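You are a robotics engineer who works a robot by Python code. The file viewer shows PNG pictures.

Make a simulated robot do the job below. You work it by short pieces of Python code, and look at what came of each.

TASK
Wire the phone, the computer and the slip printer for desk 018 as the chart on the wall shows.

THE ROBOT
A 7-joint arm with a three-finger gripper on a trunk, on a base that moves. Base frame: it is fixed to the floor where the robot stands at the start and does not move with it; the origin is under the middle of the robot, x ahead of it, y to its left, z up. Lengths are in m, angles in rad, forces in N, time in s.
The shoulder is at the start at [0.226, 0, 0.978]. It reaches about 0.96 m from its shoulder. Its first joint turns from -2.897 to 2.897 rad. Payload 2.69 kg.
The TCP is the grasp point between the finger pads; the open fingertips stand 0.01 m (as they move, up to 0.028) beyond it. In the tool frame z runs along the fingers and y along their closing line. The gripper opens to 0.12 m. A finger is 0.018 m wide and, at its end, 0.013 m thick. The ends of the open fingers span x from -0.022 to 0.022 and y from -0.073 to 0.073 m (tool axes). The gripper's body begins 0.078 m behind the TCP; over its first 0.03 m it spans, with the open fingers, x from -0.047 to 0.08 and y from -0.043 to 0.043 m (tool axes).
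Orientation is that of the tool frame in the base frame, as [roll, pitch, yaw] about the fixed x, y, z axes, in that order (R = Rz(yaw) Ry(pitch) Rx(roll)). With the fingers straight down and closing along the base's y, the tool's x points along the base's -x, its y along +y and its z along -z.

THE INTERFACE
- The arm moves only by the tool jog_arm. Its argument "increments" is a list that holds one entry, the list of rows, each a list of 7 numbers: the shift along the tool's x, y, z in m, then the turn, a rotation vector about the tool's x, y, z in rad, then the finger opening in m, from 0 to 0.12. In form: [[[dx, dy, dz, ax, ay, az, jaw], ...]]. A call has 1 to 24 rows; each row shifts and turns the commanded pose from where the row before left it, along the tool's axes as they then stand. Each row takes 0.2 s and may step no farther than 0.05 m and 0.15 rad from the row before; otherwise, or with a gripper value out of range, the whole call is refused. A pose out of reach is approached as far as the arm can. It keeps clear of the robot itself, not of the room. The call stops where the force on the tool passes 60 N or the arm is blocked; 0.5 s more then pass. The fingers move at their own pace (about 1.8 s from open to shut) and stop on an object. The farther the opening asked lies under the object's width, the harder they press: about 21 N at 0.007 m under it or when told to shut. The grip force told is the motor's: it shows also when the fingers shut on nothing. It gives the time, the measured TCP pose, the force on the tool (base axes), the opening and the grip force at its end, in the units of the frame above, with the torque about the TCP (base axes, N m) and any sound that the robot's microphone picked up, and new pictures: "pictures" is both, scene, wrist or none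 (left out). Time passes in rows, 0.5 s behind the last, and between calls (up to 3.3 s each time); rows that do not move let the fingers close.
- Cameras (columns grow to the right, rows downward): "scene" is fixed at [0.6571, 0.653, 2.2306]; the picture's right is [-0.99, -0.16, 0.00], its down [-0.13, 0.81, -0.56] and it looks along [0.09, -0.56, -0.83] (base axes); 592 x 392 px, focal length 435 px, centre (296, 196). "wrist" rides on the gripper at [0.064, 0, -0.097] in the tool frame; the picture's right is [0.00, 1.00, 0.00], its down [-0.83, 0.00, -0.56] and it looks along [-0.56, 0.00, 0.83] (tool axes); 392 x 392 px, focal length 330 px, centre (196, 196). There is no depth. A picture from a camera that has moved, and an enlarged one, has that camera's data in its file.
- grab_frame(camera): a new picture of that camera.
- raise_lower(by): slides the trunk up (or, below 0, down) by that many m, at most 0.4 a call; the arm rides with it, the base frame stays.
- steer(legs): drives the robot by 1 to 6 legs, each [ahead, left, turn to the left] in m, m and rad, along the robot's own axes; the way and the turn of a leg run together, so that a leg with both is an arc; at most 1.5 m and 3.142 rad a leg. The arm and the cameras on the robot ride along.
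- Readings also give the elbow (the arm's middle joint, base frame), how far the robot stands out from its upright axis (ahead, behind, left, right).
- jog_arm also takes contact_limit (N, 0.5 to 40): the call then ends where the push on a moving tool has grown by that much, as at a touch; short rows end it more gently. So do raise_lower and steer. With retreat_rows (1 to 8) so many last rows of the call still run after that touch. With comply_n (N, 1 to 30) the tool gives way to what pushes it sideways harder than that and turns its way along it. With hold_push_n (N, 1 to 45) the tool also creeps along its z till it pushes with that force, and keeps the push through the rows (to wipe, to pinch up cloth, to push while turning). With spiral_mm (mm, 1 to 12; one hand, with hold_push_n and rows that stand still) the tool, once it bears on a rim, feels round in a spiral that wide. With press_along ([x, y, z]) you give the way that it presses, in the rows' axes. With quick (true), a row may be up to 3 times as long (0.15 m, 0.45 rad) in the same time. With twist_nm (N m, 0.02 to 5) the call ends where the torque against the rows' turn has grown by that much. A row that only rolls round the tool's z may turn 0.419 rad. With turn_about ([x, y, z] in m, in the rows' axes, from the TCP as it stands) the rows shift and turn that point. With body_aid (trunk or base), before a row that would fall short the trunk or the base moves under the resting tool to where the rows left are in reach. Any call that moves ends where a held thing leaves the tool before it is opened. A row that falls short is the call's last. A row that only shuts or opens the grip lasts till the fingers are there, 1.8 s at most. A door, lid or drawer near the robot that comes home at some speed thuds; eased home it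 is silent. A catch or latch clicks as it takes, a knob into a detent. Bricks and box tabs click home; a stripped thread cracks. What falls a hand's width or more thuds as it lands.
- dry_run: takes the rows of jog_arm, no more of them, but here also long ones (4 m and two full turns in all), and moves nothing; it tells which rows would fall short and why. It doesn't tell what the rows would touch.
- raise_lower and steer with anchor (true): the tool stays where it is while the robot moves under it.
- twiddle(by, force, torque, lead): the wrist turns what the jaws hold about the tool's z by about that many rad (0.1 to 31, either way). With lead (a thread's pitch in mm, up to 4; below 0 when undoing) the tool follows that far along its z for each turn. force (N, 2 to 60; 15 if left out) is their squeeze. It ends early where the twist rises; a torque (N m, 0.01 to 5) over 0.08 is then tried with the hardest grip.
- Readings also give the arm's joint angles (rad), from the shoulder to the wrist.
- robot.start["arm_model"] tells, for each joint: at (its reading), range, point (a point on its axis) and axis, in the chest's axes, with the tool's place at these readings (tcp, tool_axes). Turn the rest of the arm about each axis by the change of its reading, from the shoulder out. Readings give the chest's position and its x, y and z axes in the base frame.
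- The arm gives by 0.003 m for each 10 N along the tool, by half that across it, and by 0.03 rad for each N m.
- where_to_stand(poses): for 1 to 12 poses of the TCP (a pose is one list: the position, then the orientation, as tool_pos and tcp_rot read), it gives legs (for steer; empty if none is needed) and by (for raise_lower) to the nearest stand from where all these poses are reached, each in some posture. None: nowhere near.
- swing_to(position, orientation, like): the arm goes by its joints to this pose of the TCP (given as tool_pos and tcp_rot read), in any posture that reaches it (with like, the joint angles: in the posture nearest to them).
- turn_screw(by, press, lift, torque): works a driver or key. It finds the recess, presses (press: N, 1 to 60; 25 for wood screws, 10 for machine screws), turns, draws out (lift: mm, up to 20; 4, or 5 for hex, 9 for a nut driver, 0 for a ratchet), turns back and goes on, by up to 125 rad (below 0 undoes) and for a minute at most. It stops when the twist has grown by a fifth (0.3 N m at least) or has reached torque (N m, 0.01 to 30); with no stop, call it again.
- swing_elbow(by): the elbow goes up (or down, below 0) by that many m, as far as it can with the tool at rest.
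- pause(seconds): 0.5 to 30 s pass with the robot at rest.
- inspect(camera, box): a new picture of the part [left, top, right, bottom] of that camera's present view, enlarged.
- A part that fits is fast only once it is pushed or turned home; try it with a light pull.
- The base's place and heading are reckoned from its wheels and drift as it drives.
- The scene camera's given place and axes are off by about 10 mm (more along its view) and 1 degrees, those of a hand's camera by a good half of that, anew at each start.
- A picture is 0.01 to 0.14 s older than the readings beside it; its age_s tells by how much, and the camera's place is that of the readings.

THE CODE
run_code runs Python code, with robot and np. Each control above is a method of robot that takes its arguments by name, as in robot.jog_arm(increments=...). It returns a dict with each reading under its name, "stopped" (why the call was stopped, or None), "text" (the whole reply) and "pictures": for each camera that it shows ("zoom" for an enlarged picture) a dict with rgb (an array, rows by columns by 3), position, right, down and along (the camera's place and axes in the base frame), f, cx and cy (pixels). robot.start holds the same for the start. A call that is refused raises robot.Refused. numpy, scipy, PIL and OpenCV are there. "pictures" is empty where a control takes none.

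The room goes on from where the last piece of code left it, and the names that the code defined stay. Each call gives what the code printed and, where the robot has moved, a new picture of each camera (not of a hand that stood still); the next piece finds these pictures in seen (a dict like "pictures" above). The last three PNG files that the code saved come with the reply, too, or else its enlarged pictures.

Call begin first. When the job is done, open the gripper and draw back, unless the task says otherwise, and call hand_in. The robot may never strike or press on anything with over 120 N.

Request:
begin()

```text
The code runs in /workdir/runs/start0.
t: 0.0
tool_pos: [0.5653, 0.1004, 1.1317]
tcp_rot: [3.14, 0.003, -3.141]
wrist_force: [0.2, 0.6, -1.0]
wrist_torque: [-0.04, -0.02, 0.01]
width: 0.1197
finger_force: 0.1
joint angles: [0.817, 2.147, -0.922, 1.712, -0.833, 2.011, -1.876]
elbow: [0.4452, -0.1916, 1.1951]
trunk travel left (down, up): [-0.555, 0.059]
robot x, y, heading: [0.0006, 0.0008, -0.0]
stands out: [0.612, 0.306, 0.306, 0.306]
chest position: [0.1251, -0.0008, 0.977]
chest axes: [[1.0, 0.0, 0.0], [0.0, 1.0, 0.0], [0.0, 0.0, 1.0]]
at 0 s; pictures: scene, wrist
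```

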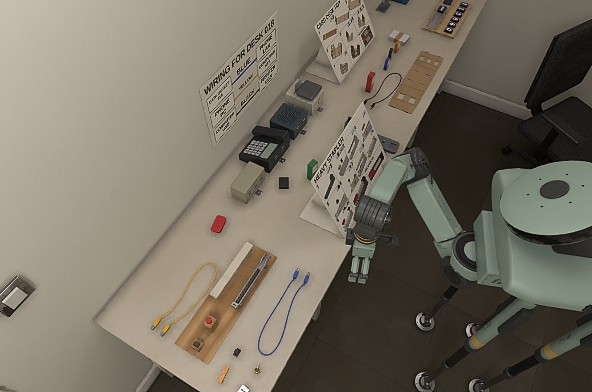

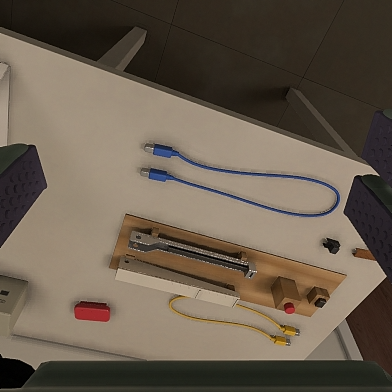

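```python
print(robot.start.keys())
print(robot.start['arm_model'])
r=robot.inspect(camera='scene',box=[190,5,290,150])
r=robot.inspect(camera='scene',box=[220,70,340,210])
r=robot.inspect(camera='scene',box=[140,230,320,392])
print(r['text'])
```

```text
dict_keys(['stopped', 'text', 't', 'tool_pos', 'tcp_rot', 'wrist_force', 'wrist_torque', 'width', 'finger_force', 'joint angles', 'elbow', 'trunk travel left (down, up)', 'robot x, y, heading', 'stands out', 'chest position', 'chest axes', 'pictures', 'arm_model'])
{'at': [0.81734, 2.14606, -0.92136, 1.71147, -0.83165, 2.00992, -1.8764], 'range': [[-2.86234, 2.86234], [-1.15192, 2.16421], [-2.56563, 2.56563], [0.03491, 2.56563], [-2.86234, 2.86234], [-2.00713, 2.00713], [-3.00197, 3.00197]], 'point': [[0.1, 0.0, 0.1], [0.1, 0.0, 0.0], [0.162, -0.0661, 0.0588], [0.3192, -0.1926, 0.2138], [0.3723, -0.1107, 0.2844], [0.4388, 0.1006, 0.3887], [0.4389, 0.1006, 0.3187]], 'axis': [[0.0, 0.0, -1.0], [-0.7294, -0.6841, 0.0], [0.574, -0.6119, 0.5441], [-0.7375, -0.0977, 0.6682], [0.2717, 0.8629, 0.426], [-0.9537, 0.3006, -0.0006], [0.0009, 0.0007, -1.0]], 'slides': [False, False, False, False, False, False, False], 'tcp': [0.439, 0.1007, 0.1533], 'tool_axes': [[-1.0, -0.0003, -0.0009], [-0.0003, 1.0, 0.0007], [0.0009, 0.0007, -1.0]]}
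2.42 times; it has an f, cx and cy of its own
at 0 s; pictures: 002_zoom.png, 003_zoom.png, 004_zoom.png
```

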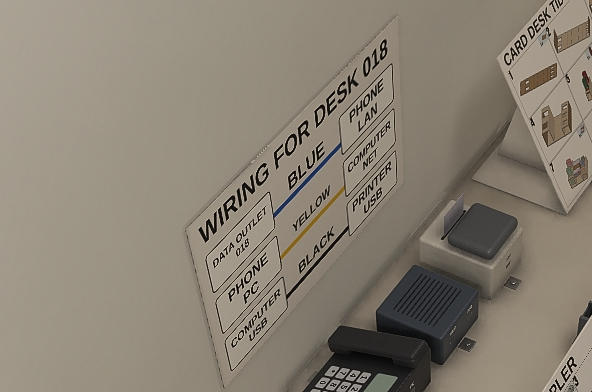

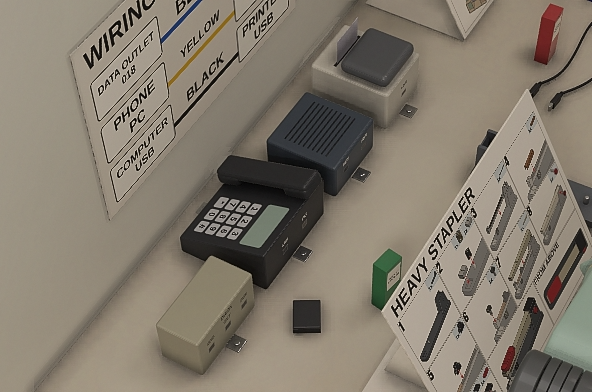

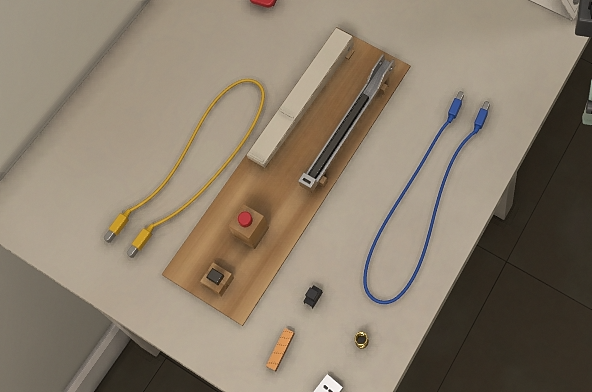

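```python
r=robot.inspect(camera='scene',box=[340,0,490,120])
r=robot.inspect(camera='scene',box=[290,80,430,240])
r=robot.inspect(camera='scene',box=[220,130,310,210])
for k,v in robot.start['pictures'].items():
    print(k,{a:b for a,b in v.items() if a!='rgb'})
print({a:b for a,b in r['pictures']['zoom'].items() if a!='rgb'})
```

```text
scene {'position': array([0.6571, 0.653 , 2.2306]), 'right': array([-0.9869, -0.1615,  0.    ]), 'down': array([-0.1334,  0.8148, -0.5642]), 'along': array([ 0.0911, -0.5567, -0.8257]), 'f': 435.4, 'cx': 296.0, 'cy': 196.0, 'age_s': 0.041}
wrist {'position': array([0.5028, 0.1003, 1.2282]), 'right': array([-5.5e-03,  1.0e+00,  7.0e-04]), 'down': array([0.8316, 0.0042, 0.5552]), 'along': array([ 0.5552,  0.0036, -0.8316]), 'f': 330.5, 'cx': 196.0, 'cy': 196.0, 'age_s': 0.023}
{'position': array([0.6571, 0.653 , 2.2306]), 'right': array([-0.9869, -0.1615,  0.    ]), 'down': array([-0.1334,  0.8148, -0.5642]), 'along': array([ 0.0911, -0.5567, -0.8257]), 'f': 2133.7, 'cx': 447.9, 'cy': 323.4, 'age_s': 0.041}
at 0 s; pictures: 005_zoom.png, 006_zoom.png, 007_zoom.png
```

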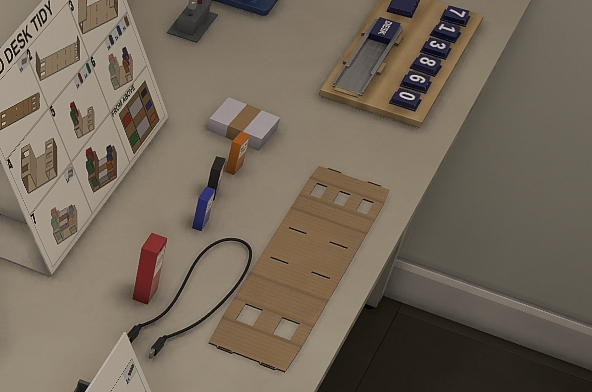

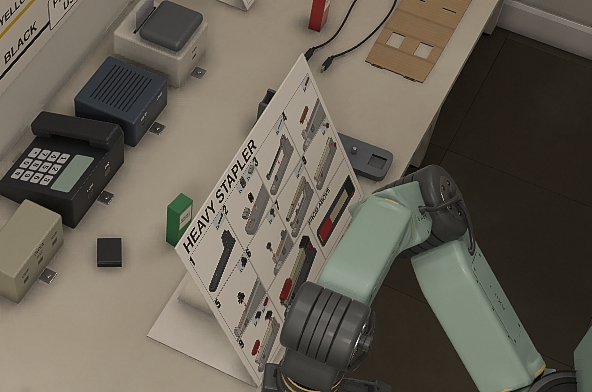

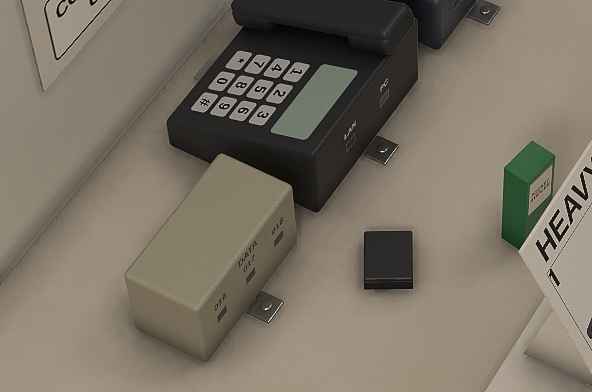

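```python
import numpy as np, cv2
from scipy.spatial.transform import Rotation as Rot
from PIL import Image
np.set_printoptions(precision=4,suppress=True,linewidth=150)
def ray(c,u,v):
    d=np.array(c['along'])+np.array(c['right'])*(u-c['cx'])/c['f']+np.array(c['down'])*(v-c['cy'])/c['f']
    return np.array(c['position']),d/np.linalg.norm(d)
def onz(c,u,v,z):
    p,d=ray(c,u,v); return p+d*(z-p[2])/d[2]
def proj(c,P):
    q=np.array(P)-c['position']; w=q@c['along']
    return np.array([c['cx']+c['f']*(q@c['right'])/w,c['cy']+c['f']*(q@c['down'])/w])
def tri(*obs):
    A=np.zeros((3,3));b=np.zeros(3)
    for c,u,v in obs:
        p,d=ray(c,u,v);M=np.eye(3)-np.outer(d,d);A+=M;b+=M@p
    P=np.linalg.solve(A,b)
    return P,[np.round(proj(c,P)-[u,v],1) for c,u,v in obs]
S0=robot.start['pictures']['scene'];W0=robot.start['pictures']['wrist']
def zs(u,v): return 140+ (u-296)/2.42+90, 230+v/2.42
for s,w in [((457,103),(162,150)),((483,114),(157,174)),((245,218),(290,309)),((117,222),(289,331)),((141,237),(280,341)),((312,297),(331,246))]:
    print(tri((S0,*zs(*s)),(W0,*w)))
print(tri((S0,218,224),(W0,92,311)))
```

```text
(array([0.7436, 0.0286, 0.7768]), [array([3.8, 7.4]), array([-13.7,  13.1])])
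(array([0.7167, 0.0507, 0.8581]), [array([0.1, 0.3]), array([-0.6,  0.4])])
(array([0.9967, 0.2585, 0.8602]), [array([1.6, 3.9]), array([-5.7,  4.9])])
(array([1.1738, 0.288 , 0.7964]), [array([3.1, 8.7]), array([-10.1,   9. ])])
(array([1.1472, 0.2821, 0.8161]), [array([0. , 0.1]), array([-0.1,  0.1])])
(array([0.8948, 0.327 , 0.8079]), [array([1.9, 3. ]), array([-4.5,  4.5])])
(array([ 1.0864, -0.1241,  0.7947]), [array([-0.3,  3.4]), array([-6.2,  2.8])])
at 0 s; pictures: none, as the robot has not moved
```

```python
for s,w in [((483,114),(162,150)),((457,103),(157,174)),((117,222),(280,341)),((141,237),(289,331))]:
    print(tri((S0,*zs(*s)),(W0,*w)))
ZD=0.80
for name,uv in dict(corner=(93,320),wall1=(230,158),wall2=(305,65),edge1=(283,372),edge2=(345,258),edge3=(415,134),edge4=(485,3),left=(195,390)).items():
    print(name,onz(S0,*uv,ZD))
for uv in [(0,28),(200,97),(365,163)]: print(onz(W0,*uv,ZD))
```

```text
(array([0.711 , 0.0446, 0.8185]), [array([1.7, 3.6]), array([-7.4,  6.5])])
(array([0.7513, 0.0336, 0.8147]), [array([1.5, 4. ]), array([-7.9,  6.1])])
(array([1.1811, 0.2779, 0.8048]), [array([1.3, 4.5]), array([-5.3,  4.4])])
(array([1.1416, 0.2918, 0.8062]), [array([1.4, 4.3]), array([-5.2,  4.3])])
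corner [1.4015 0.2914 0.8   ]
wall1 [ 1.122  -0.4586  0.8   ]
wall2 [ 0.8988 -1.1031  0.8   ]
edge1 [0.7476 0.3509 0.8   ]
edge2 [ 0.5956 -0.0715  0.8   ]
edge3 [ 0.3507 -0.7229  0.8   ]
edge4 [-0.0342 -1.8025  0.8   ]
left [1.0032 0.4455 0.8   ]
[ 0.555 -0.127  0.8  ]
[0.6341 0.1065 0.8   ]
[0.7295 0.3488 0.8   ]
at 0 s; pictures: none, as the robot has not moved
```

```python
TH=np.radians(-20.2)
Nn=np.array([np.cos(TH),np.sin(TH),0]);Tt=np.array([-np.sin(TH),np.cos(TH),0]);Zz=np.array([0,0,1.])
RD=np.stack([Nn,Tt,Zz],1)   # desk->base
def D(p): return RD.T@np.array(p)
def B(p): return RD@np.array(p)
def rect(cams,n0,n1,t0,t1,z,res,fn=None,grid=0.1):
    # picture: up = +n, left = +t
    ns=np.arange(n1,n0,-res);ts=np.arange(t1,t0,-res)
    T,N=np.meshgrid(ts,ns)
    P=N[...,None]*Nn+T[...,None]*Tt+z*Zz
    out=np.zeros(N.shape+(3,),np.uint8)
    for c in cams:
        q=P-c['position'];w=q@c['along']
        u=(c['cx']+c['f']*(q@c['right'])/w).astype(np.float32);v=(c['cy']+c['f']*(q@c['down'])/w).astype(np.float32)
        im=np.ascontiguousarray(c['rgb']).astype(np.uint8)
        m=(u>=0.5)&(v>=0.5)&(u<im.shape[1]-1)&(v<im.shape[0]-1)&(w>0)
        o=cv2.remap(im,u-0.5,v-0.5,cv2.INTER_CUBIC)
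        out[m]=o[m]
    if grid:
        for n in np.arange(np.ceil(n0/grid)*grid,n1,grid):
            y=int(round((n1-n)/res));cv2.line(out,(0,y),(10,y),(255,255,0),1);cv2.putText(out,'%.2f'%n,(12,y+4),0,0.4,(255,255,0),1)
            for t in np.arange(np.ceil(t0/grid)*grid,t1,grid):
                x=int(round((t1-t)/res));cv2.drawMarker(out,(x,y),(0,255,255),cv2.MARKER_CROSS,5,1)
        for t in np.arange(np.ceil(t0/grid)*grid,t1,grid):
            x=int(round((t1-t)/res));cv2.putText(out,'%.2f'%t,(x-15,12),0,0.4,(255,255,0),1)
    if fn: Image.fromarray(out).save(fn)
    return out
tiles=[]
for l in range(80,500,140):
    for t in range(0,392,98):
        tiles.append(robot.inspect(camera='scene',box=[l,t,l+148,t+98])['pictures']['zoom'])
rect([S0]+tiles,0.4,1.3,-1.4,0.9,0.8,0.0015,'map.png');
```

```text
at 0 s; pictures: map.png
```

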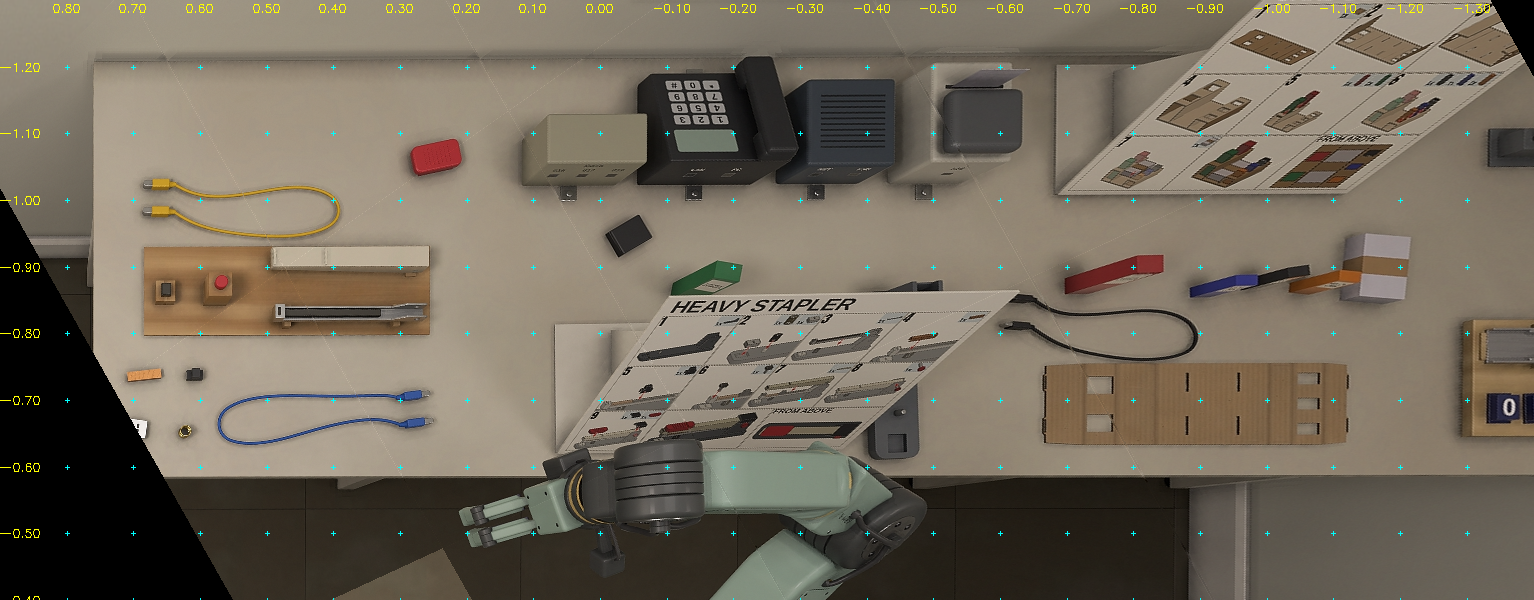

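```python
AM=robot.start['arm_model']
Q0=np.array(AM['at']);AX=np.array(AM['axis']);AX=AX/np.linalg.norm(AX,axis=1)[:,None];PT=np.array(AM['point']);RNG=np.array(AM['range'])
TCP0=np.array(AM['tcp']);TA0=np.array(AM['tool_axes']).T
def fk(q,chest=np.zeros(3),Rc=np.eye(3)):
    R=np.eye(3);p=np.zeros(3);pts=[]
    for i in range(7):
        pts.append(R@PT[i]+p)
        Ri=Rot.from_rotvec(AX[i]*(q[i]-Q0[i])).as_matrix()
        p=p+R@(PT[i]-Ri@PT[i]);R=R@Ri
    pts.append(R@TCP0+p)
    pts=np.array(pts)@Rc.T+chest
    return pts,Rc@R@TA0
ST={'r':robot.start}
def upd(r):
    ST['r']=r; return r
def pose():
    r=ST['r'];return np.array(r['tool_pos']),Rot.from_euler('xyz',r['tcp_rot']).as_matrix()
def Rtool(yaw=0,pitch=0,roll=0):
    # yaw: heading (deg, desk frame) of the tool's -x; pitch>0: fingers lean towards that heading
    R=np.array([[-1,0,0],[0,1,0],[0,0,-1.]])
    return RD@Rot.from_euler('z',yaw,degrees=True).as_matrix()@Rot.from_euler('y',-pitch,degrees=True).as_matrix()@Rot.from_euler('x',roll,degrees=True).as_matrix()@R
def rows_to(p0,R0,p1,R1,jaw,step=0.03,rstep=0.12):
    rv=Rot.from_matrix(R0.T@R1).as_rotvec()
    n=int(max(1,np.ceil(np.linalg.norm(p1-p0)/step),np.ceil(np.linalg.norm(rv)/rstep)))
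    rows=[];R=R0
    for i in range(n):
        d=R.T@(p1-p0)/n
        rows.append([*map(float,d),*map(float,rv/n),float(jaw)])
        R=R@Rot.from_rotvec(rv/n).as_matrix()
    return rows
def status(r=None):
    r=r or ST['r'];p=np.array(r['tool_pos']);R=RD.T@Rot.from_euler('xyz',r['tcp_rot']).as_matrix()
    e=Rot.from_matrix(R@np.diag([-1,1,-1.])).as_euler('ZYX',degrees=True)
    print('t=%.0f'%r['t'],'tcpD',D(p),'ypr',np.round([e[0],-e[1],e[2]],1),'F',np.round(D(r['wrist_force']),1),'w',r['width'],'ff',r['finger_force'],'elbD',np.round(D(r['elbow']),3),'q',np.round(r['joint angles'],2),'stop:',r['stopped'])
JAW=[0.12]
def go(pD=None,R=None,jaw=None,step=0.03,rstep=0.12,dry=False,quiet=False,**kw):
    p0,R0=pose()
    p1=p0 if pD is None else B(pD);R1=R0 if R is None else R
    if jaw is not None and not dry: JAW[0]=jaw
    rows=rows_to(p0,R0,p1,R1,JAW[0],step,rstep)
    if dry:
        r=robot.dry_run(increments=[rows_to(p0,R0,p1,R1,JAW[0],0.05,0.15)[:24]]);print(r['text']);return r
    for i in range(0,len(rows),24):
        r=upd(robot.jog_arm(increments=[rows[i:i+24]],**kw))
        if r['stopped']: break
    if not quiet or r['stopped']: status(r)
    return r
def save(c,fn,s=1):
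    im=Image.fromarray(np.asarray(c['rgb']).astype(np.uint8))
    if s!=1: im=im.resize((int(im.width*s),int(im.height*s)),Image.BICUBIC)
    im.save(fn)
def zoom(cam,box): return robot.inspect(camera=cam,box=[int(b) for b in box])['pictures']['zoom']
def grab(cam='wrist'): return robot.grab_frame(camera=cam)['pictures'][cam]
status()
print(fk(Q0,np.array(robot.start['chest position']))[0])
z=zoom('wrist',[125,125,195,195])
z=zoom('wrist',[250,300,320,370])
z=zoom('scene',[350,80,400,120])
```

```text
t=0 tcpD [0.4959 0.2894 1.1317] ypr [20.2  0.2  0.1] F [-0.   0.6 -1. ] w 0.1197 ff 0.1 elbD [ 0.484 -0.026  1.195] q [ 0.82  2.15 -0.92  1.71 -0.83  2.01 -1.88] stop: None
[[ 0.2251 -0.0008  1.077 ]
 [ 0.2251 -0.0008  0.977 ]
 [ 0.2871 -0.0669  1.0358]
 [ 0.4443 -0.1934  1.1908]
 [ 0.4974 -0.1115  1.2614]
 [ 0.5639  0.0998  1.3657]
 [ 0.564   0.0998  1.2957]
 [ 0.5641  0.0999  1.1303]]
at 0 s; pictures: 020_zoom.png, 021_zoom.png, 022_zoom.png
```

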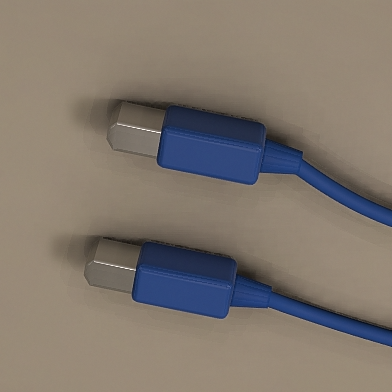

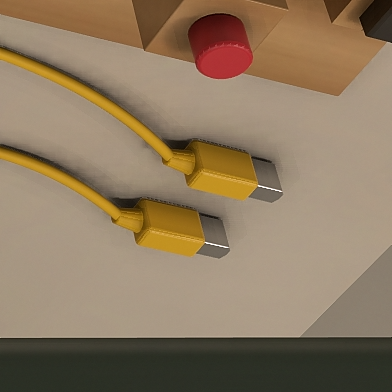

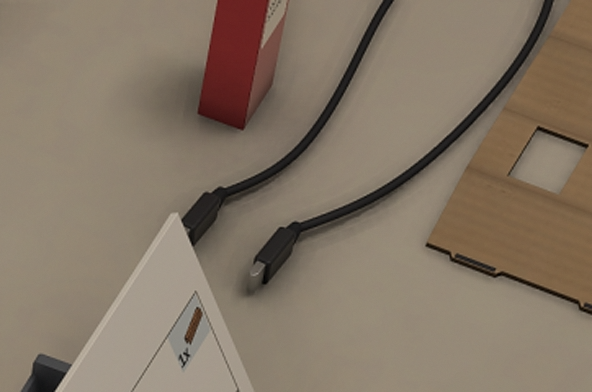

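```python
r=upd(robot.raise_lower(by=0.055));status()
r=upd(robot.steer(legs=[[0,0,float(TH)]]));status()
print(r['text'])
go([0.55,0.2,1.2],Rtool(-15,25),dry=True)
```

```text
t=1 tcpD [0.4955 0.2901 1.1854] ypr [20.2  0.1  0.1] F [ 0.3 -0.2 -0.2] w 0.1197 ff 0.0 elbD [ 0.48  -0.028  1.245] q [ 0.82  2.15 -0.92  1.71 -0.83  2.01 -1.88] stop: None
t=3 tcpD [0.5644 0.1078 1.1848] ypr [0.7 0.1 0.1] F [-0.8  0.4  0.1] w 0.1197 ff 0.1 elbD [ 0.447 -0.19   1.248] q [ 0.82  2.15 -0.92  1.71 -0.83  2.01 -1.88] stop: None
t: 3.0
tool_pos: [0.5669, -0.0937, 1.1848]
tcp_rot: [3.14, 0.001, 2.802]
wrist_force: [-0.6, 0.6, 0.1]
wrist_torque: [0.0, -0.01, 0.0]
width: 0.1197
finger_force: 0.1
joint angles: [0.817, 2.147, -0.92, 1.71, -0.831, 2.012, -1.876]
elbow: [0.3536, -0.3321, 1.2476]
trunk travel left (down, up): [-0.609, 0.004]
robot x, y, heading: [-0.0015, -0.0011, -0.341]
stands out: [0.612, 0.306, 0.306, 0.306]
chest position: [0.1187, -0.0421, 1.0328]
chest axes: [[0.9424, -0.3345, 0.0], [0.3345, 0.9424, 0.0001], [-0.0001, -0.0001, 1.0]]
would fall short: row 3, 4 (row 3: joint 2, 6 at its end (1 is at the shoulder); short by 0.025 m and 0.122 rad; another posture of the arm reaches the last pose; with body_aid the robot looks for a place from which the rows are in reach)
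at 3 s; pictures: scene, wrist
```

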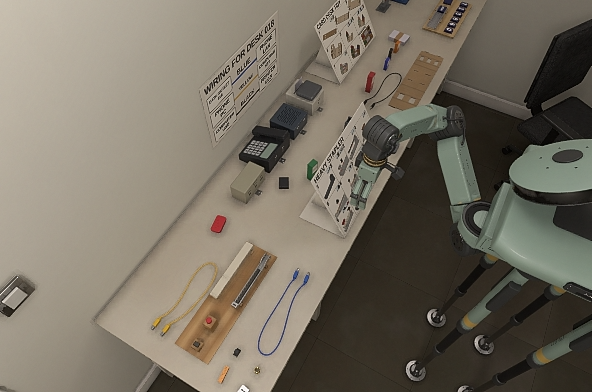

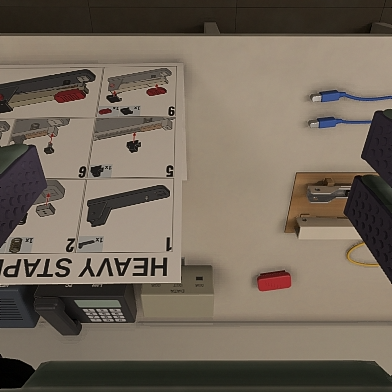

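```python
W1=seen['wrist'];S1=seen['scene']
print(D(tri((W1,181,283),(S1,310.5,181))[0]))
r=go([0.64,0.2,1.16],Rtool(-10,10),dry=True)
r=go([0.64,0.2,1.16],Rtool(-10,10),pictures='wrist')
```

```text
[0.7603 0.0872 1.0684]
every row is in reach
t=4 tcpD [0.6396 0.1981 1.1608] ypr [-10.    9.7  -0.1] F [-0.3 -0.5 -0.5] w 0.1197 ff 0.0 elbD [ 0.496 -0.107  1.246] q [ 0.51  2.16 -1.13  1.58 -1.11  1.92 -1.69] stop: None
at 4 s; pictures: scene, wrist
```

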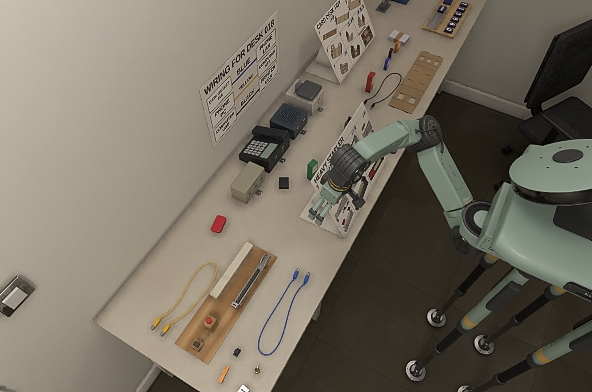

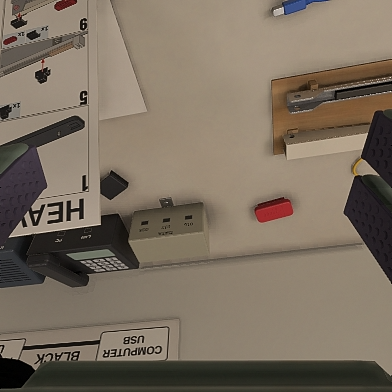

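```python
W2=seen['wrist']
P,e=tri((W1,181,283),(W2,100.5,225));print('sign top-left',D(P),e)
P,e=tri((W1,199,279),(W2,188.5,217.5));print('016',D(P),e)
P,e=tri((W1,274,281),(W2,274,211));print('red',D(P),e)
P,e=tri((W1,286,232),(W2,273.5,155));print('board corner',D(P),e)
P,e=tri((W1,296,172),(W2,271,80));print('board corner',D(P),e)
z=zoom('wrist',[130,185,210,265])
z=zoom('wrist',[40,200,120,280])
```

```text
sign top-left [0.7557 0.0962 1.0586] [array([-0.1,  0.3]), array([ 0. , -0.4])]
016 [1.0049 0.1216 0.8277] [array([-0. , -0.1]), array([0. , 0.1])]
red [1.045  0.2837 0.7969] [array([-0.1,  0.5]), array([ 0. , -0.5])]
board corner [0.8992 0.2824 0.8078] [array([-0.2,  0.6]), array([ 0.1, -0.7])]
board corner [0.7777 0.2824 0.7935] [array([-0.2,  0.3]), array([ 0.1, -0.4])]
at 4 s; pictures: 030_zoom.png, 031_zoom.png
```

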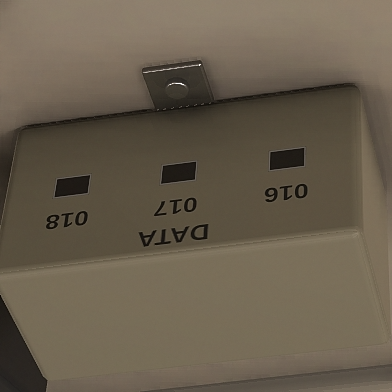

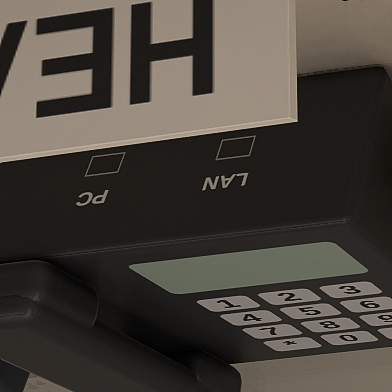

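```python
def armpts(r=None):
    r=r or ST['r']
    pts,R=fk(np.array(r['joint angles']),np.array(r['chest position']),np.array(r['chest axes']).T)
    return np.array([D(p) for p in pts]),RD.T@R
SIGN=np.array([[0.605+ (0.756-0.605)*a, t, 0.785+(1.06-0.785)*a] for a in np.linspace(0,1,15) for t in np.linspace(-0.33,0.097,23)])
def segd(a,b,P):
    v=b-a;s=np.clip((P-a)@v/(v@v),0,1);return np.linalg.norm(P-a-s[:,None]*v,axis=1).min()
def clear(r=None):
    p,R=armpts(r)
    cam=p[7]+R@np.array([0.08,0,-0.11])
    print('axis-to-sign: upper %.3f fore %.3f hand %.3f cam %.3f'%(segd(p[1],p[3],SIGN),segd(p[3],p[5],SIGN),segd(p[5],p[7],SIGN),np.linalg.norm(SIGN-cam,axis=1).min()))
print(armpts()[0]);clear()
r=upd(robot.steer(legs=[[0.18,0,0]]));status();clear()
print(r['robot x, y, heading'])
go([0.88,-0.03,1.14],Rtool(0,0),dry=True)
```

```text
[[ 0.2264  0.0024  1.1329]
 [ 0.2264  0.0024  1.0329]
 [ 0.3051 -0.0403  1.0933]
 [ 0.4965 -0.1079  1.2468]
 [ 0.5469 -0.0166  1.3071]
 [ 0.5994  0.2064  1.3933]
 [ 0.6111  0.2042  1.3244]
 [ 0.6385  0.1989  1.1613]]
axis-to-sign: upper 0.320 fore 0.320 hand 0.186 cam 0.313
t=6 tcpD [0.8134 0.2017 1.1612] ypr [-10.    9.7  -0. ] F [ 0.9 -0.1 -0.3] w 0.1197 ff 0.1 elbD [ 0.669 -0.109  1.245] q [ 0.51  2.16 -1.13  1.58 -1.11  1.92 -1.69] stop: None
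axis-to-sign: upper 0.199 fore 0.204 hand 0.155 cam 0.233
[0.1656, -0.0598, -0.339]
every row is in reach
at 6 s; pictures: scene, wrist
```

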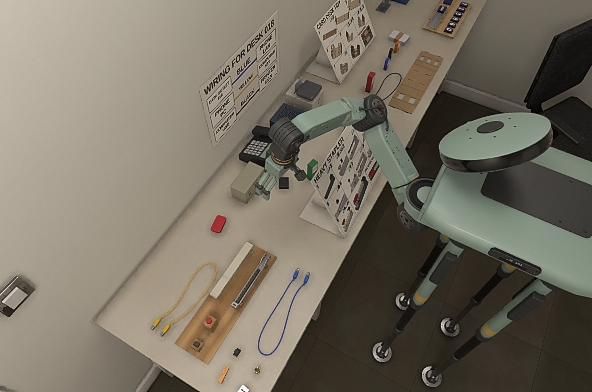

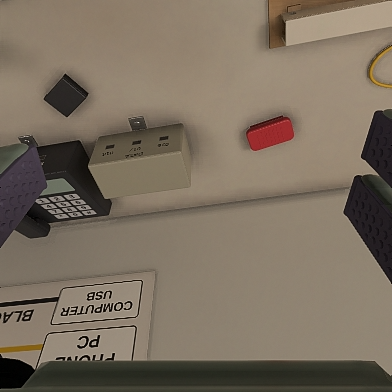

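```python
W3=seen['wrist']
r=go([0.85,0.0,1.12],Rtool(0,-8),dry=True)
r=go([0.85,0.0,1.12],Rtool(0,-8));clear()
W4=grab();save(W4,'a.png',2)
r=go([0.85,-0.2,1.12],Rtool(0,-8),dry=True)
```

```text
every row is in reach
t=8 tcpD [ 0.8521 -0.001   1.1209] ypr [ 0.2 -8.   0.1] F [ 0.1 -0.6  0.2] w 0.1197 ff 0.1 elbD [ 0.626 -0.214  1.214] q [ 0.89  2.06 -1.22  1.48 -0.97  2.02 -2.32] stop: None
axis-to-sign: upper 0.201 fore 0.197 hand 0.112 cam 0.182
every row is in reach
at 8 s; pictures: scene, wrist, a.png
```

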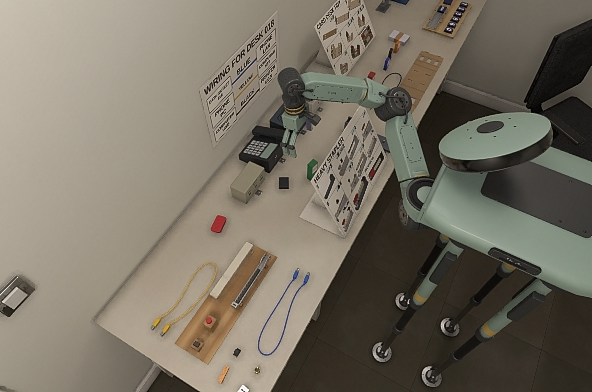

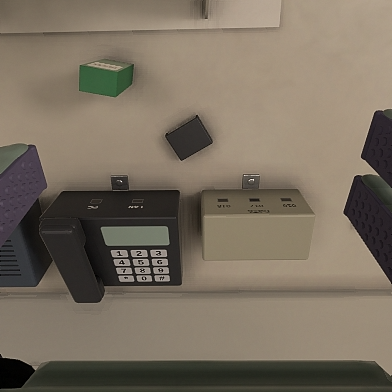

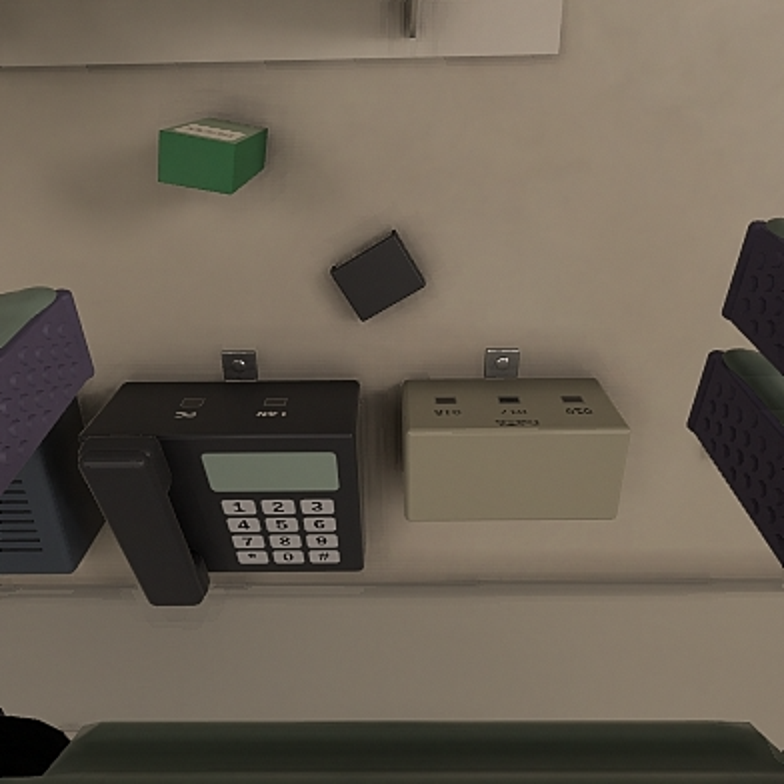

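```python
def tiles(cam='wrist',n=2):
    out=[]
    s=392//n
    for i in range(n):
        for j in range(n):
            out.append(zoom(cam,[i*s,j*s,(i+1)*s,(j+1)*s]))
    return out
T4=tiles()
r=go([0.85,-0.2,1.12],Rtool(0,-8));clear()
W5=grab();save(W5,'a.png',2);T5=tiles()
r=go([0.85,-0.38,1.12],Rtool(0,-8),dry=True)
```

```text
t=10 tcpD [ 0.8451 -0.1988  1.1214] ypr [ 0.2 -8.   0.2] F [-0.4  0.6 -0.1] w 0.1197 ff 0.0 elbD [ 0.544 -0.264  1.228] q [ 1.2   2.13 -1.36  1.33 -1.01  2.01 -2.85] stop: None
axis-to-sign: upper 0.270 fore 0.232 hand 0.108 cam 0.182
would fall short: row 1, 2, 3, 4 (row 1: the arm would meet the robot's body; short by 0.025 m and 0.0 rad; another posture of the arm reaches the last pose; with body_aid the robot looks for a place from which the rows are in reach)
at 10 s; pictures: scene, wrist, a.png
```

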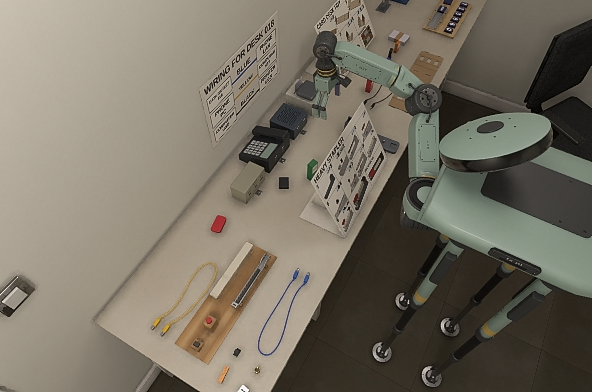

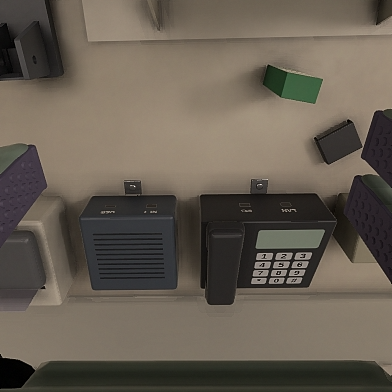

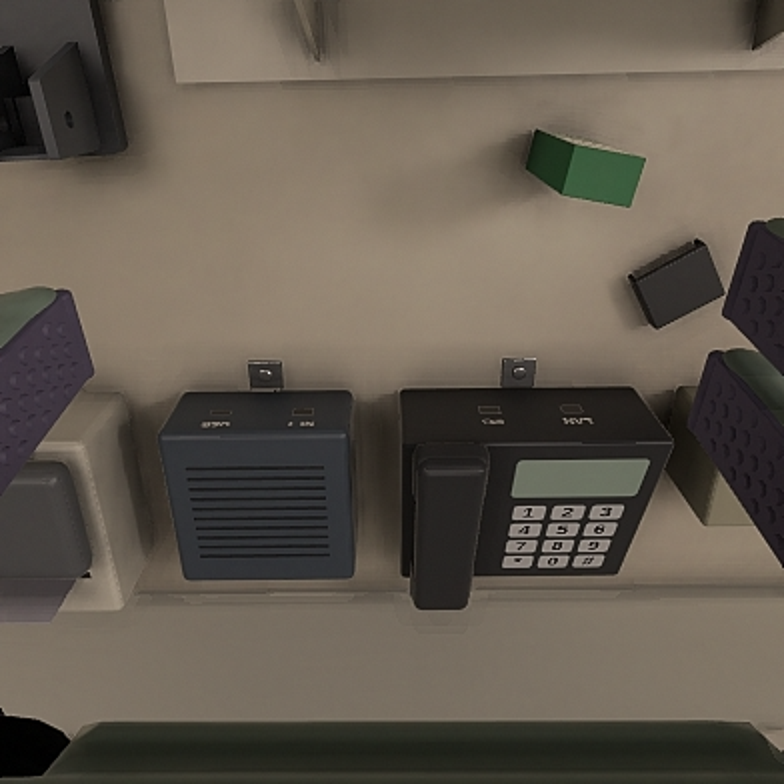

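```python
def t2(name,*obs):
    P,e=tri(*obs);print(name,D(P),np.round(np.array(e).ravel(),1));return D(P)
h=lambda c,u,v:(c,u/2,v/2)
t2('LAN',h(W4,275,402),h(W5,571,409));t2('PC',h(W4,192,402),h(W5,489,410))
t2('screw',h(W4,238,364),h(W5,519,372))
t2('g1',h(W4,158,136),h(W5,574,146));t2('g2',h(W4,236,144),h(W5,646,158));t2('g3',h(W4,232,194),h(W5,631,207));t2('g4',h(W4,159,182),h(W5,562,194))
t2('b1',h(W4,364,321),h(W5,657,327));t2('b2',h(W4,425,283),h(W5,724,292));t2('b3',h(W4,332,272),h(W5,629,280))
t2('phone bottom',h(W4,124,382),h(W5,400,389));t2('phone top',h(W4,361,434),h(W5,673,440))
t2('handset',h(W4,151,453),h(W5,482,459))
t2('018',h(W4,446,400),(W3,110,146.5))
for nm,uv in dict(NET=(302,412),USB=(221,413)).items(): print(nm,D(onz(W5,uv[0]/2,uv[1]/2,0.825)))
for uv in [(175,83),(784,72),(127,150),(100,0),(0,158)]: print(D(onz(W5,uv[0]/2,uv[1]/2,0.787)))
print(D(onz(W4,280,27,0.787)))
```

```text
LAN [ 0.9985 -0.077   0.8344] [ 0.  -0.5 -0.   0.5]
PC [ 0.9991 -0.1318  0.8347] [ 0.  -0.3 -0.   0.3]
screw [ 0.9859 -0.1071  0.8017] [ 0.  -0.2 -0.   0.2]
g1 [ 0.8287 -0.1114  0.8921] [-0.1 -1.5 -0.2  1.4]
g2 [ 0.8331 -0.0754  0.8902] [ 0.  -0.3 -0.1  0.3]
g3 [ 0.8561 -0.0793  0.8914] [ 0.  -0.3 -0.   0.3]
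g4 [ 0.8504 -0.1143  0.8912] [-0.  -0.7 -0.1  0.7]
b1 [ 0.9503 -0.0186  0.8082] [ 0.  -0.8 -0.1  0.8]
b2 [0.9251 0.0213 0.8074] [ 0.  -0.2 -0.   0.2]
b3 [ 0.92   -0.0396  0.7997] [ 0.  -0.5 -0.   0.5]
phone bottom [ 1.0018 -0.1906  0.7978] [ 0.  -0.4 -0.   0.5]
phone top [ 1.0052 -0.019   0.8643] [ 0.  -0.7  0.   0.7]
handset [ 1.0059 -0.1427  0.8872] [ 0.1 -0.9  0.   0.9]
018 [0.999  0.0366 0.8316] [ 0.1  0.5 -0.2 -0.4]
NET [ 1.0058 -0.2579  0.825 ]
USB [ 1.0069 -0.3133  0.825 ]
[ 0.8031 -0.3281  0.787 ]
[0.7945 0.0373 0.787 ]
[ 0.8414 -0.3632  0.787 ]
[ 0.7604 -0.3652  0.787 ]
[ 0.8467 -0.4436  0.787 ]
[0.7915 0.0981 0.787 ]
at 10 s; pictures: none, as the robot has not moved
```

```python
r=go([0.92,0.04,1.11],Rtool(0,0));clear()
r=go([0.94,0.04,1.03],Rtool(0,5));clear()
r=go([0.94,0.04,0.97],Rtool(0,10));clear()
print(ST['r']['trunk travel left (down, up)'])
```

```text
t=12 tcpD [0.9275 0.0379 1.1069] ypr [-0.4 -0.2 -0.4] F [ 0.5 -0.7 -0.2] w 0.1197 ff 0.0 elbD [ 0.66  -0.168  1.22 ] q [ 0.71  2.1  -1.37  1.32 -1.09  1.88 -2.39] stop: None
axis-to-sign: upper 0.186 fore 0.185 hand 0.178 cam 0.182
t=14 tcpD [0.9367 0.0388 1.0304] ypr [ 0.2  5.3 -0.1] F [ 0.4  0.3 -0.1] w 0.1197 ff 0.0 elbD [ 0.66  -0.2    1.178] q [ 0.78  1.96 -1.35  1.54 -1.25  1.72 -2.3 ] stop: None
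axis-to-sign: upper 0.150 fore 0.141 hand 0.177 cam 0.116
t=14 tcpD [0.9402 0.0415 0.9718] ypr [-0.2  9.6  0.2] F [-0.7 -0.2 -0.3] w 0.1197 ff 0.1 elbD [ 0.659 -0.222  1.148] q [ 0.84  1.89 -1.41  1.7  -1.37  1.58 -2.23] stop: None
axis-to-sign: upper 0.134 fore 0.109 hand 0.167 cam 0.087
[-0.61, 0.004]
at 14 s; pictures: scene, wrist
```

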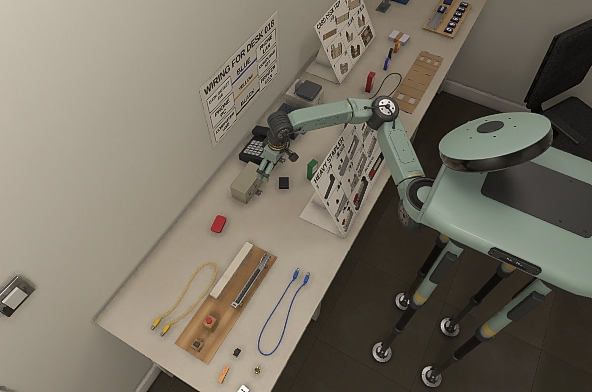

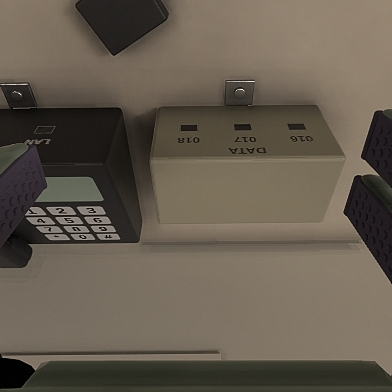

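```python
W6=seen['wrist']
r=upd(robot.swing_elbow(by=0.1));status();clear();print(r['text'])
```

```text
t=15 tcpD [0.9404 0.0413 0.972 ] ypr [-0.   9.7  0.2] F [-0.3 -0.2  0.2] w 0.1197 ff 0.1 elbD [ 0.629 -0.196  1.231] q [ 0.85  2.16 -1.64  1.69 -1.11  1.33 -2.32] stop: None
axis-to-sign: upper 0.212 fore 0.158 hand 0.168 cam 0.088
t: 15.4
tool_pos: [0.8968, -0.2859, 0.972]
tcp_rot: [3.138, 0.169, 2.789]
wrist_force: [-0.4, -0.1, 0.2]
wrist_torque: [-0.04, -0.02, 0.01]
width: 0.1197
finger_force: 0.1
joint angles: [0.85, 2.161, -1.641, 1.693, -1.112, 1.326, -2.323]
elbow: [0.5226, -0.4009, 1.2308]
out of reach, approached as far as the arm can: row 1
trunk travel left (down, up): [-0.61, 0.004]
robot x, y, heading: [0.1644, -0.0617, -0.34]
stands out: [0.797, 0.306, 0.306, 0.306]
chest position: [0.284, -0.1015, 1.0323]
chest axes: [[0.9424, -0.3344, 0.0001], [0.3344, 0.9424, -0.0001], [0.0, 0.0001, 1.0]]
at 15 s; pictures: scene, wrist
```

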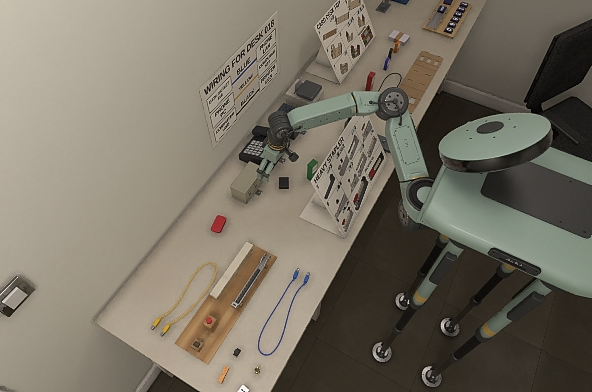

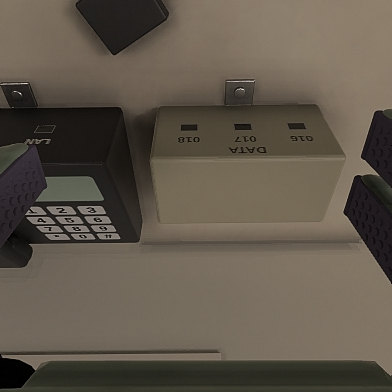

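```python
r=go([0.95,0.04,0.92],Rtool(0,5));clear()
r=upd(robot.swing_elbow(by=0.1));status();clear()
r=go([0.95,0.04,0.87],Rtool(0,5));clear()
r=upd(robot.swing_elbow(by=0.1));status();clear()
W7=grab()
u,v=proj(W7,B([0.999,0.0366,0.8316]));print(u,v)
Z7=zoom('wrist',[u-33,v-33,u+33,v+33])
```

```text
t=16 tcpD [0.9501 0.0435 0.9165] ypr [ 0.1  5.3 -0.1] F [-0.   0.3 -0.2] w 0.1197 ff 0.2 elbD [ 0.665 -0.206  1.162] q [ 0.78  1.93 -1.6   1.64 -1.28  1.46 -2.28] stop: None
axis-to-sign: upper 0.134 fore 0.097 hand 0.180 cam 0.112
t=17 tcpD [0.95   0.0434 0.9168] ypr [ 0.1  5.3 -0.1] F [ 0.2 -0.  -0.2] w 0.1197 ff 0.0 elbD [ 0.651 -0.179  1.219] q [ 0.75  2.14 -1.82  1.64 -1.07  1.26 -2.37] stop: None
axis-to-sign: upper 0.192 fore 0.130 hand 0.179 cam 0.111
t=18 tcpD [0.9483 0.0395 0.8694] ypr [0.1 5.  0.3] F [ 0.2 -0.9  0.4] w 0.1197 ff 0.1 elbD [ 0.665 -0.199  1.178] q [ 0.77  2.   -1.79  1.68 -1.22  1.27 -2.3 ] stop: None
axis-to-sign: upper 0.149 fore 0.088 hand 0.175 cam 0.133
t=19 tcpD [0.9474 0.0403 0.8696] ypr [0.1 5.  0.3] F [ 0.1 -0.2  0.2] w 0.1197 ff 0.1 elbD [ 0.654 -0.168  1.223] q [ 0.72  2.16 -1.96  1.68 -1.04  1.12 -2.38] stop: None
axis-to-sign: upper 0.189 fore 0.108 hand 0.175 cam 0.133
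190.11558187209334 220.01787716921274
at 19 s; pictures: scene, wrist, 063_zoom.png
```

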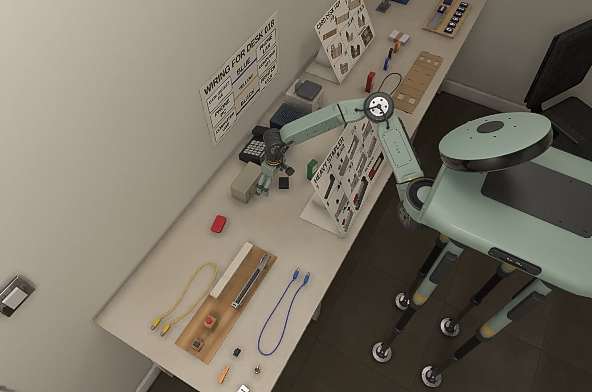

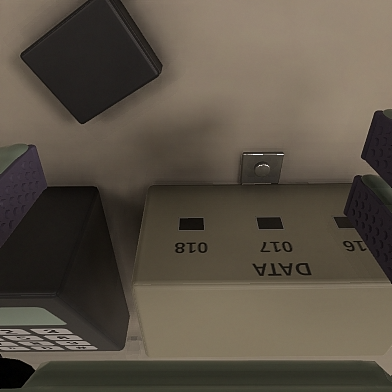

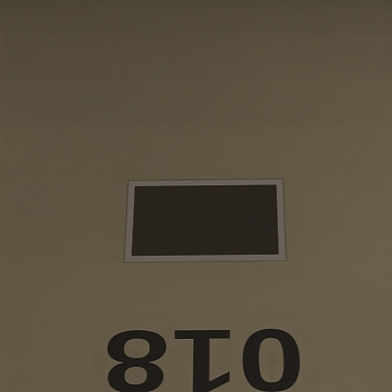

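```python
r=go([0.95,0.04,0.93],Rtool(0,0));clear()
r=go([0.95,0.06,1.0],Rtool(0,0));clear()
r=upd(robot.swing_elbow(by=0.1));status();clear()
for k in range(2):
    r=upd(robot.jog_arm(increments=[[[0,0,0,0,0,0,0.12]]*8]));status();clear()
for k in range(3):
    r=upd(robot.jog_arm(increments=[[[0.001,0,0,0,0,0,0.12],[-0.001,0,0,0,0,0,0.12]]*4]));status();clear()
```

```text
t=20 tcpD [0.951  0.0385 0.9315] ypr [-0.2 -0.1 -0.1] F [-0.2  0.6 -1. ] w 0.1197 ff 0.1 elbD [ 0.665 -0.178  1.2  ] q [ 0.73  2.07 -1.75  1.53 -1.06  1.44 -2.4 ] stop: None
axis-to-sign: upper 0.167 fore 0.128 hand 0.195 cam 0.116
t=21 tcpD [0.9513 0.0604 1.0019] ypr [-0.2 -0.1 -0.3] F [ 0.6  0.3 -0.4] w 0.1197 ff 0.1 elbD [ 0.68  -0.171  1.187] q [ 0.68  2.   -1.53  1.43 -1.15  1.67 -2.35] stop: None
axis-to-sign: upper 0.148 fore 0.138 hand 0.195 cam 0.126
t=22 tcpD [0.9518 0.0601 1.0014] ypr [-0.1 -0.2  0.1] F [-0.5  0.5 -0.1] w 0.1197 ff 0.0 elbD [ 0.665 -0.159  1.218] q [ 0.68  2.13 -1.67  1.43 -1.    1.57 -2.41] stop: None
axis-to-sign: upper 0.183 fore 0.165 hand 0.196 cam 0.126
t=24 tcpD [0.9525 0.0604 1.0005] ypr [-0.  -0.3  0.1] F [ 0.7 -0.2 -0.5] w 0.1197 ff 0.1 elbD [ 0.663 -0.158  1.218] q [ 0.68  2.12 -1.67  1.43 -1.    1.57 -2.41] stop: None
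axis-to-sign: upper 0.182 fore 0.164 hand 0.197 cam 0.127
t=25 tcpD [0.9525 0.0604 1.0005] ypr [-0.  -0.3  0.1] F [ 0.4  0.5 -0.4] w 0.1197 ff 0.1 elbD [ 0.663 -0.158  1.218] q [ 0.68  2.12 -1.67  1.43 -1.    1.57 -2.41] stop: None
axis-to-sign: upper 0.182 fore 0.164 hand 0.197 cam 0.127
t=28 tcpD [0.9515 0.0588 1.0013] ypr [-0.1 -0.3  0.1] F [ 0.1  1.  -0.3] w 0.1197 ff 0.0 elbD [ 0.677 -0.173  1.179] q [ 0.69  1.99 -1.51  1.43 -1.15  1.69 -2.35] stop: None
axis-to-sign: upper 0.143 fore 0.134 hand 0.195 cam 0.126
t=30 tcpD [0.9507 0.0593 1.0006] ypr [-0.1 -0.3  0.1] F [-0.3  0.1  0.3] w 0.1197 ff 0.1 elbD [ 0.678 -0.173  1.182] q [ 0.68  1.99 -1.51  1.43 -1.15  1.68 -2.34] stop: None
axis-to-sign: upper 0.143 fore 0.134 hand 0.195 cam 0.125
t=32 tcpD [0.9497 0.0592 1.0004] ypr [-0.  -0.3  0.1] F [0.7 0.5 0.3] w 0.1197 ff 0.0 elbD [ 0.68  -0.171  1.179] q [ 0.69  1.99 -1.51  1.43 -1.15  1.68 -2.34] stop: None
axis-to-sign: upper 0.143 fore 0.133 hand 0.194 cam 0.125
at 32 s; pictures: scene, wrist
```

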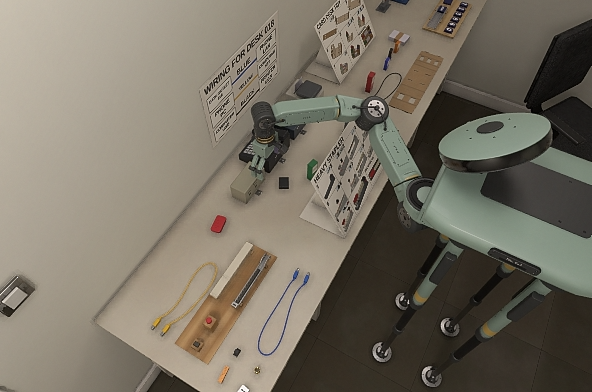

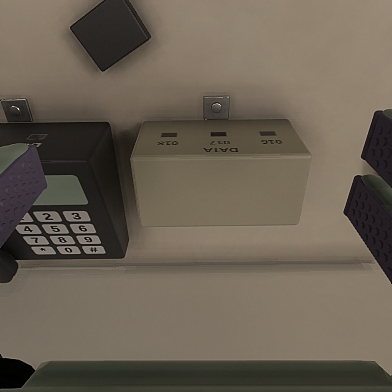

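```python
CAL=[]
def shot(box=None,P=None,half=50):
    c=grab()
    if P is not None:
        u,v=proj(c,B(P));u=min(max(u,half),392-half);v=min(max(v,half),392-half)
        c=zoom('wrist',[u-half,v-half,u+half,v+half])
    c=dict(c);c['tp'],c['tR']=pose();c['q']=ST['r']['joint angles']
    return c
def still(n=2,**kw):
    return upd(robot.jog_arm(increments=[[[0,0,0,0,0,0,JAW[0]]]*n],**kw))
S17=np.array([0.999,0.079,0.832])
for p,a in [([0.94,0.08,0.97],(0,5,0)),([0.93,0.14,0.96],(-30,5,0)),([0.96,0.17,0.96],(-55,0,0)),([0.90,0.16,0.93],(-25,20,0)),([0.95,0.13,0.93],(-10,0,-12)),([0.95,0.05,0.93],(0,0,12)),([0.95,0.04,0.94],(20,5,0)),([0.94,0.08,0.93],(0,-8,0)),([0.90,0.09,1.08],(0,-5,0))]:
    r=go(p,Rtool(*a));clear()
    if r['stopped']: break
    still()
    CAL.append(shot(P=S17,half=80))
im=np.vstack([np.hstack([c['rgb'] for c in CAL[i:i+3]]) for i in (0,3,6)])
Image.fromarray(im.astype(np.uint8)).save('a.png')
```

```text
t=33 tcpD [0.9421 0.0806 0.9701] ypr [-0.2  5.4 -0.2] F [-0.1  0.3 -0.2] w 0.1197 ff 0.1 elbD [ 0.678 -0.186  1.163] q [ 0.72  1.93 -1.47  1.6  -1.28  1.6  -2.21] stop: None
axis-to-sign: upper 0.129 fore 0.114 hand 0.176 cam 0.096
t=34 tcpD [0.9288 0.1396 0.9602] ypr [-29.8   4.7   0.3] F [-0.3  0.1  0.3] w 0.1197 ff 0.0 elbD [ 0.702 -0.147  1.162] q [ 0.58  1.93 -1.5   1.59 -1.29  1.62 -1.58] stop: None
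axis-to-sign: upper 0.114 fore 0.108 hand 0.171 cam 0.128
t=36 tcpD [0.9573 0.1698 0.9595] ypr [-55.1  -0.2  -0.1] F [-0.4  0.1  0.4] w 0.1197 ff 0.0 elbD [ 0.723 -0.101  1.156] q [ 0.44  1.92 -1.56  1.36 -1.23  1.65 -1.23] stop: None
axis-to-sign: upper 0.101 fore 0.099 hand 0.215 cam 0.209
t=38 tcpD [0.9012 0.16   0.9311] ypr [-24.8  20.3   0. ] F [-0.2  0.2  0.9] w 0.1197 ff 0.1 elbD [ 0.706 -0.148  1.157] q [ 0.58  1.91 -1.51  1.88 -1.57  1.59 -1.38] stop: None
axis-to-sign: upper 0.109 fore 0.094 hand 0.130 cam 0.128
t=40 tcpD [0.9519 0.1302 0.9294] ypr [ -9.8  -0.2 -11.8] F [ 1.  -0.4  0.2] w 0.1197 ff 0.1 elbD [ 0.732 -0.102  1.135] q [ 0.42  1.85 -1.57  1.39 -1.38  1.81 -2.  ] stop: None
axis-to-sign: upper 0.076 fore 0.075 hand 0.209 cam 0.142
t=42 tcpD [0.9489 0.0486 0.9316] ypr [-0.2 -0.2 12.1] F [ 0.7 -0.1 -0.1] w 0.1197 ff 0.0 elbD [ 0.676 -0.225  1.085] q [ 0.8   1.7  -1.37  1.56 -1.3   1.62 -2.33] stop: None
axis-to-sign: upper 0.083 fore 0.046 hand 0.193 cam 0.116
t=44 tcpD [0.9492 0.0415 0.94  ] ypr [20.   4.9  0.1] F [-0.3 -0.6 -0.4] w 0.1197 ff 0.1 elbD [ 0.679 -0.214  1.105] q [ 0.78  1.76 -1.4   1.61 -1.41  1.66 -2.62] stop: None
axis-to-sign: upper 0.092 fore 0.066 hand 0.184 cam 0.112
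t=45 tcpD [0.9379 0.0776 0.9271] ypr [ 0.2 -7.8 -0.3] F [-0.   0.4  0.4] w 0.1197 ff 0.1 elbD [ 0.712 -0.163  1.113] q [ 0.62  1.79 -1.49  1.44 -1.26  1.77 -2.28] stop: None
axis-to-sign: upper 0.072 fore 0.061 hand 0.200 cam 0.120
t=48 tcpD [0.9022 0.0927 1.0833] ypr [-0.1 -4.9  0.5] F [-0.3 -1.   0. ] w 0.1197 ff 0.1 elbD [ 0.689 -0.153  1.19 ] q [ 0.62  1.99 -1.3   1.38 -1.11  1.94 -2.22] stop: None
axis-to-sign: upper 0.146 fore 0.146 hand 0.148 cam 0.158
at 48 s; pictures: scene, wrist, a.png
```

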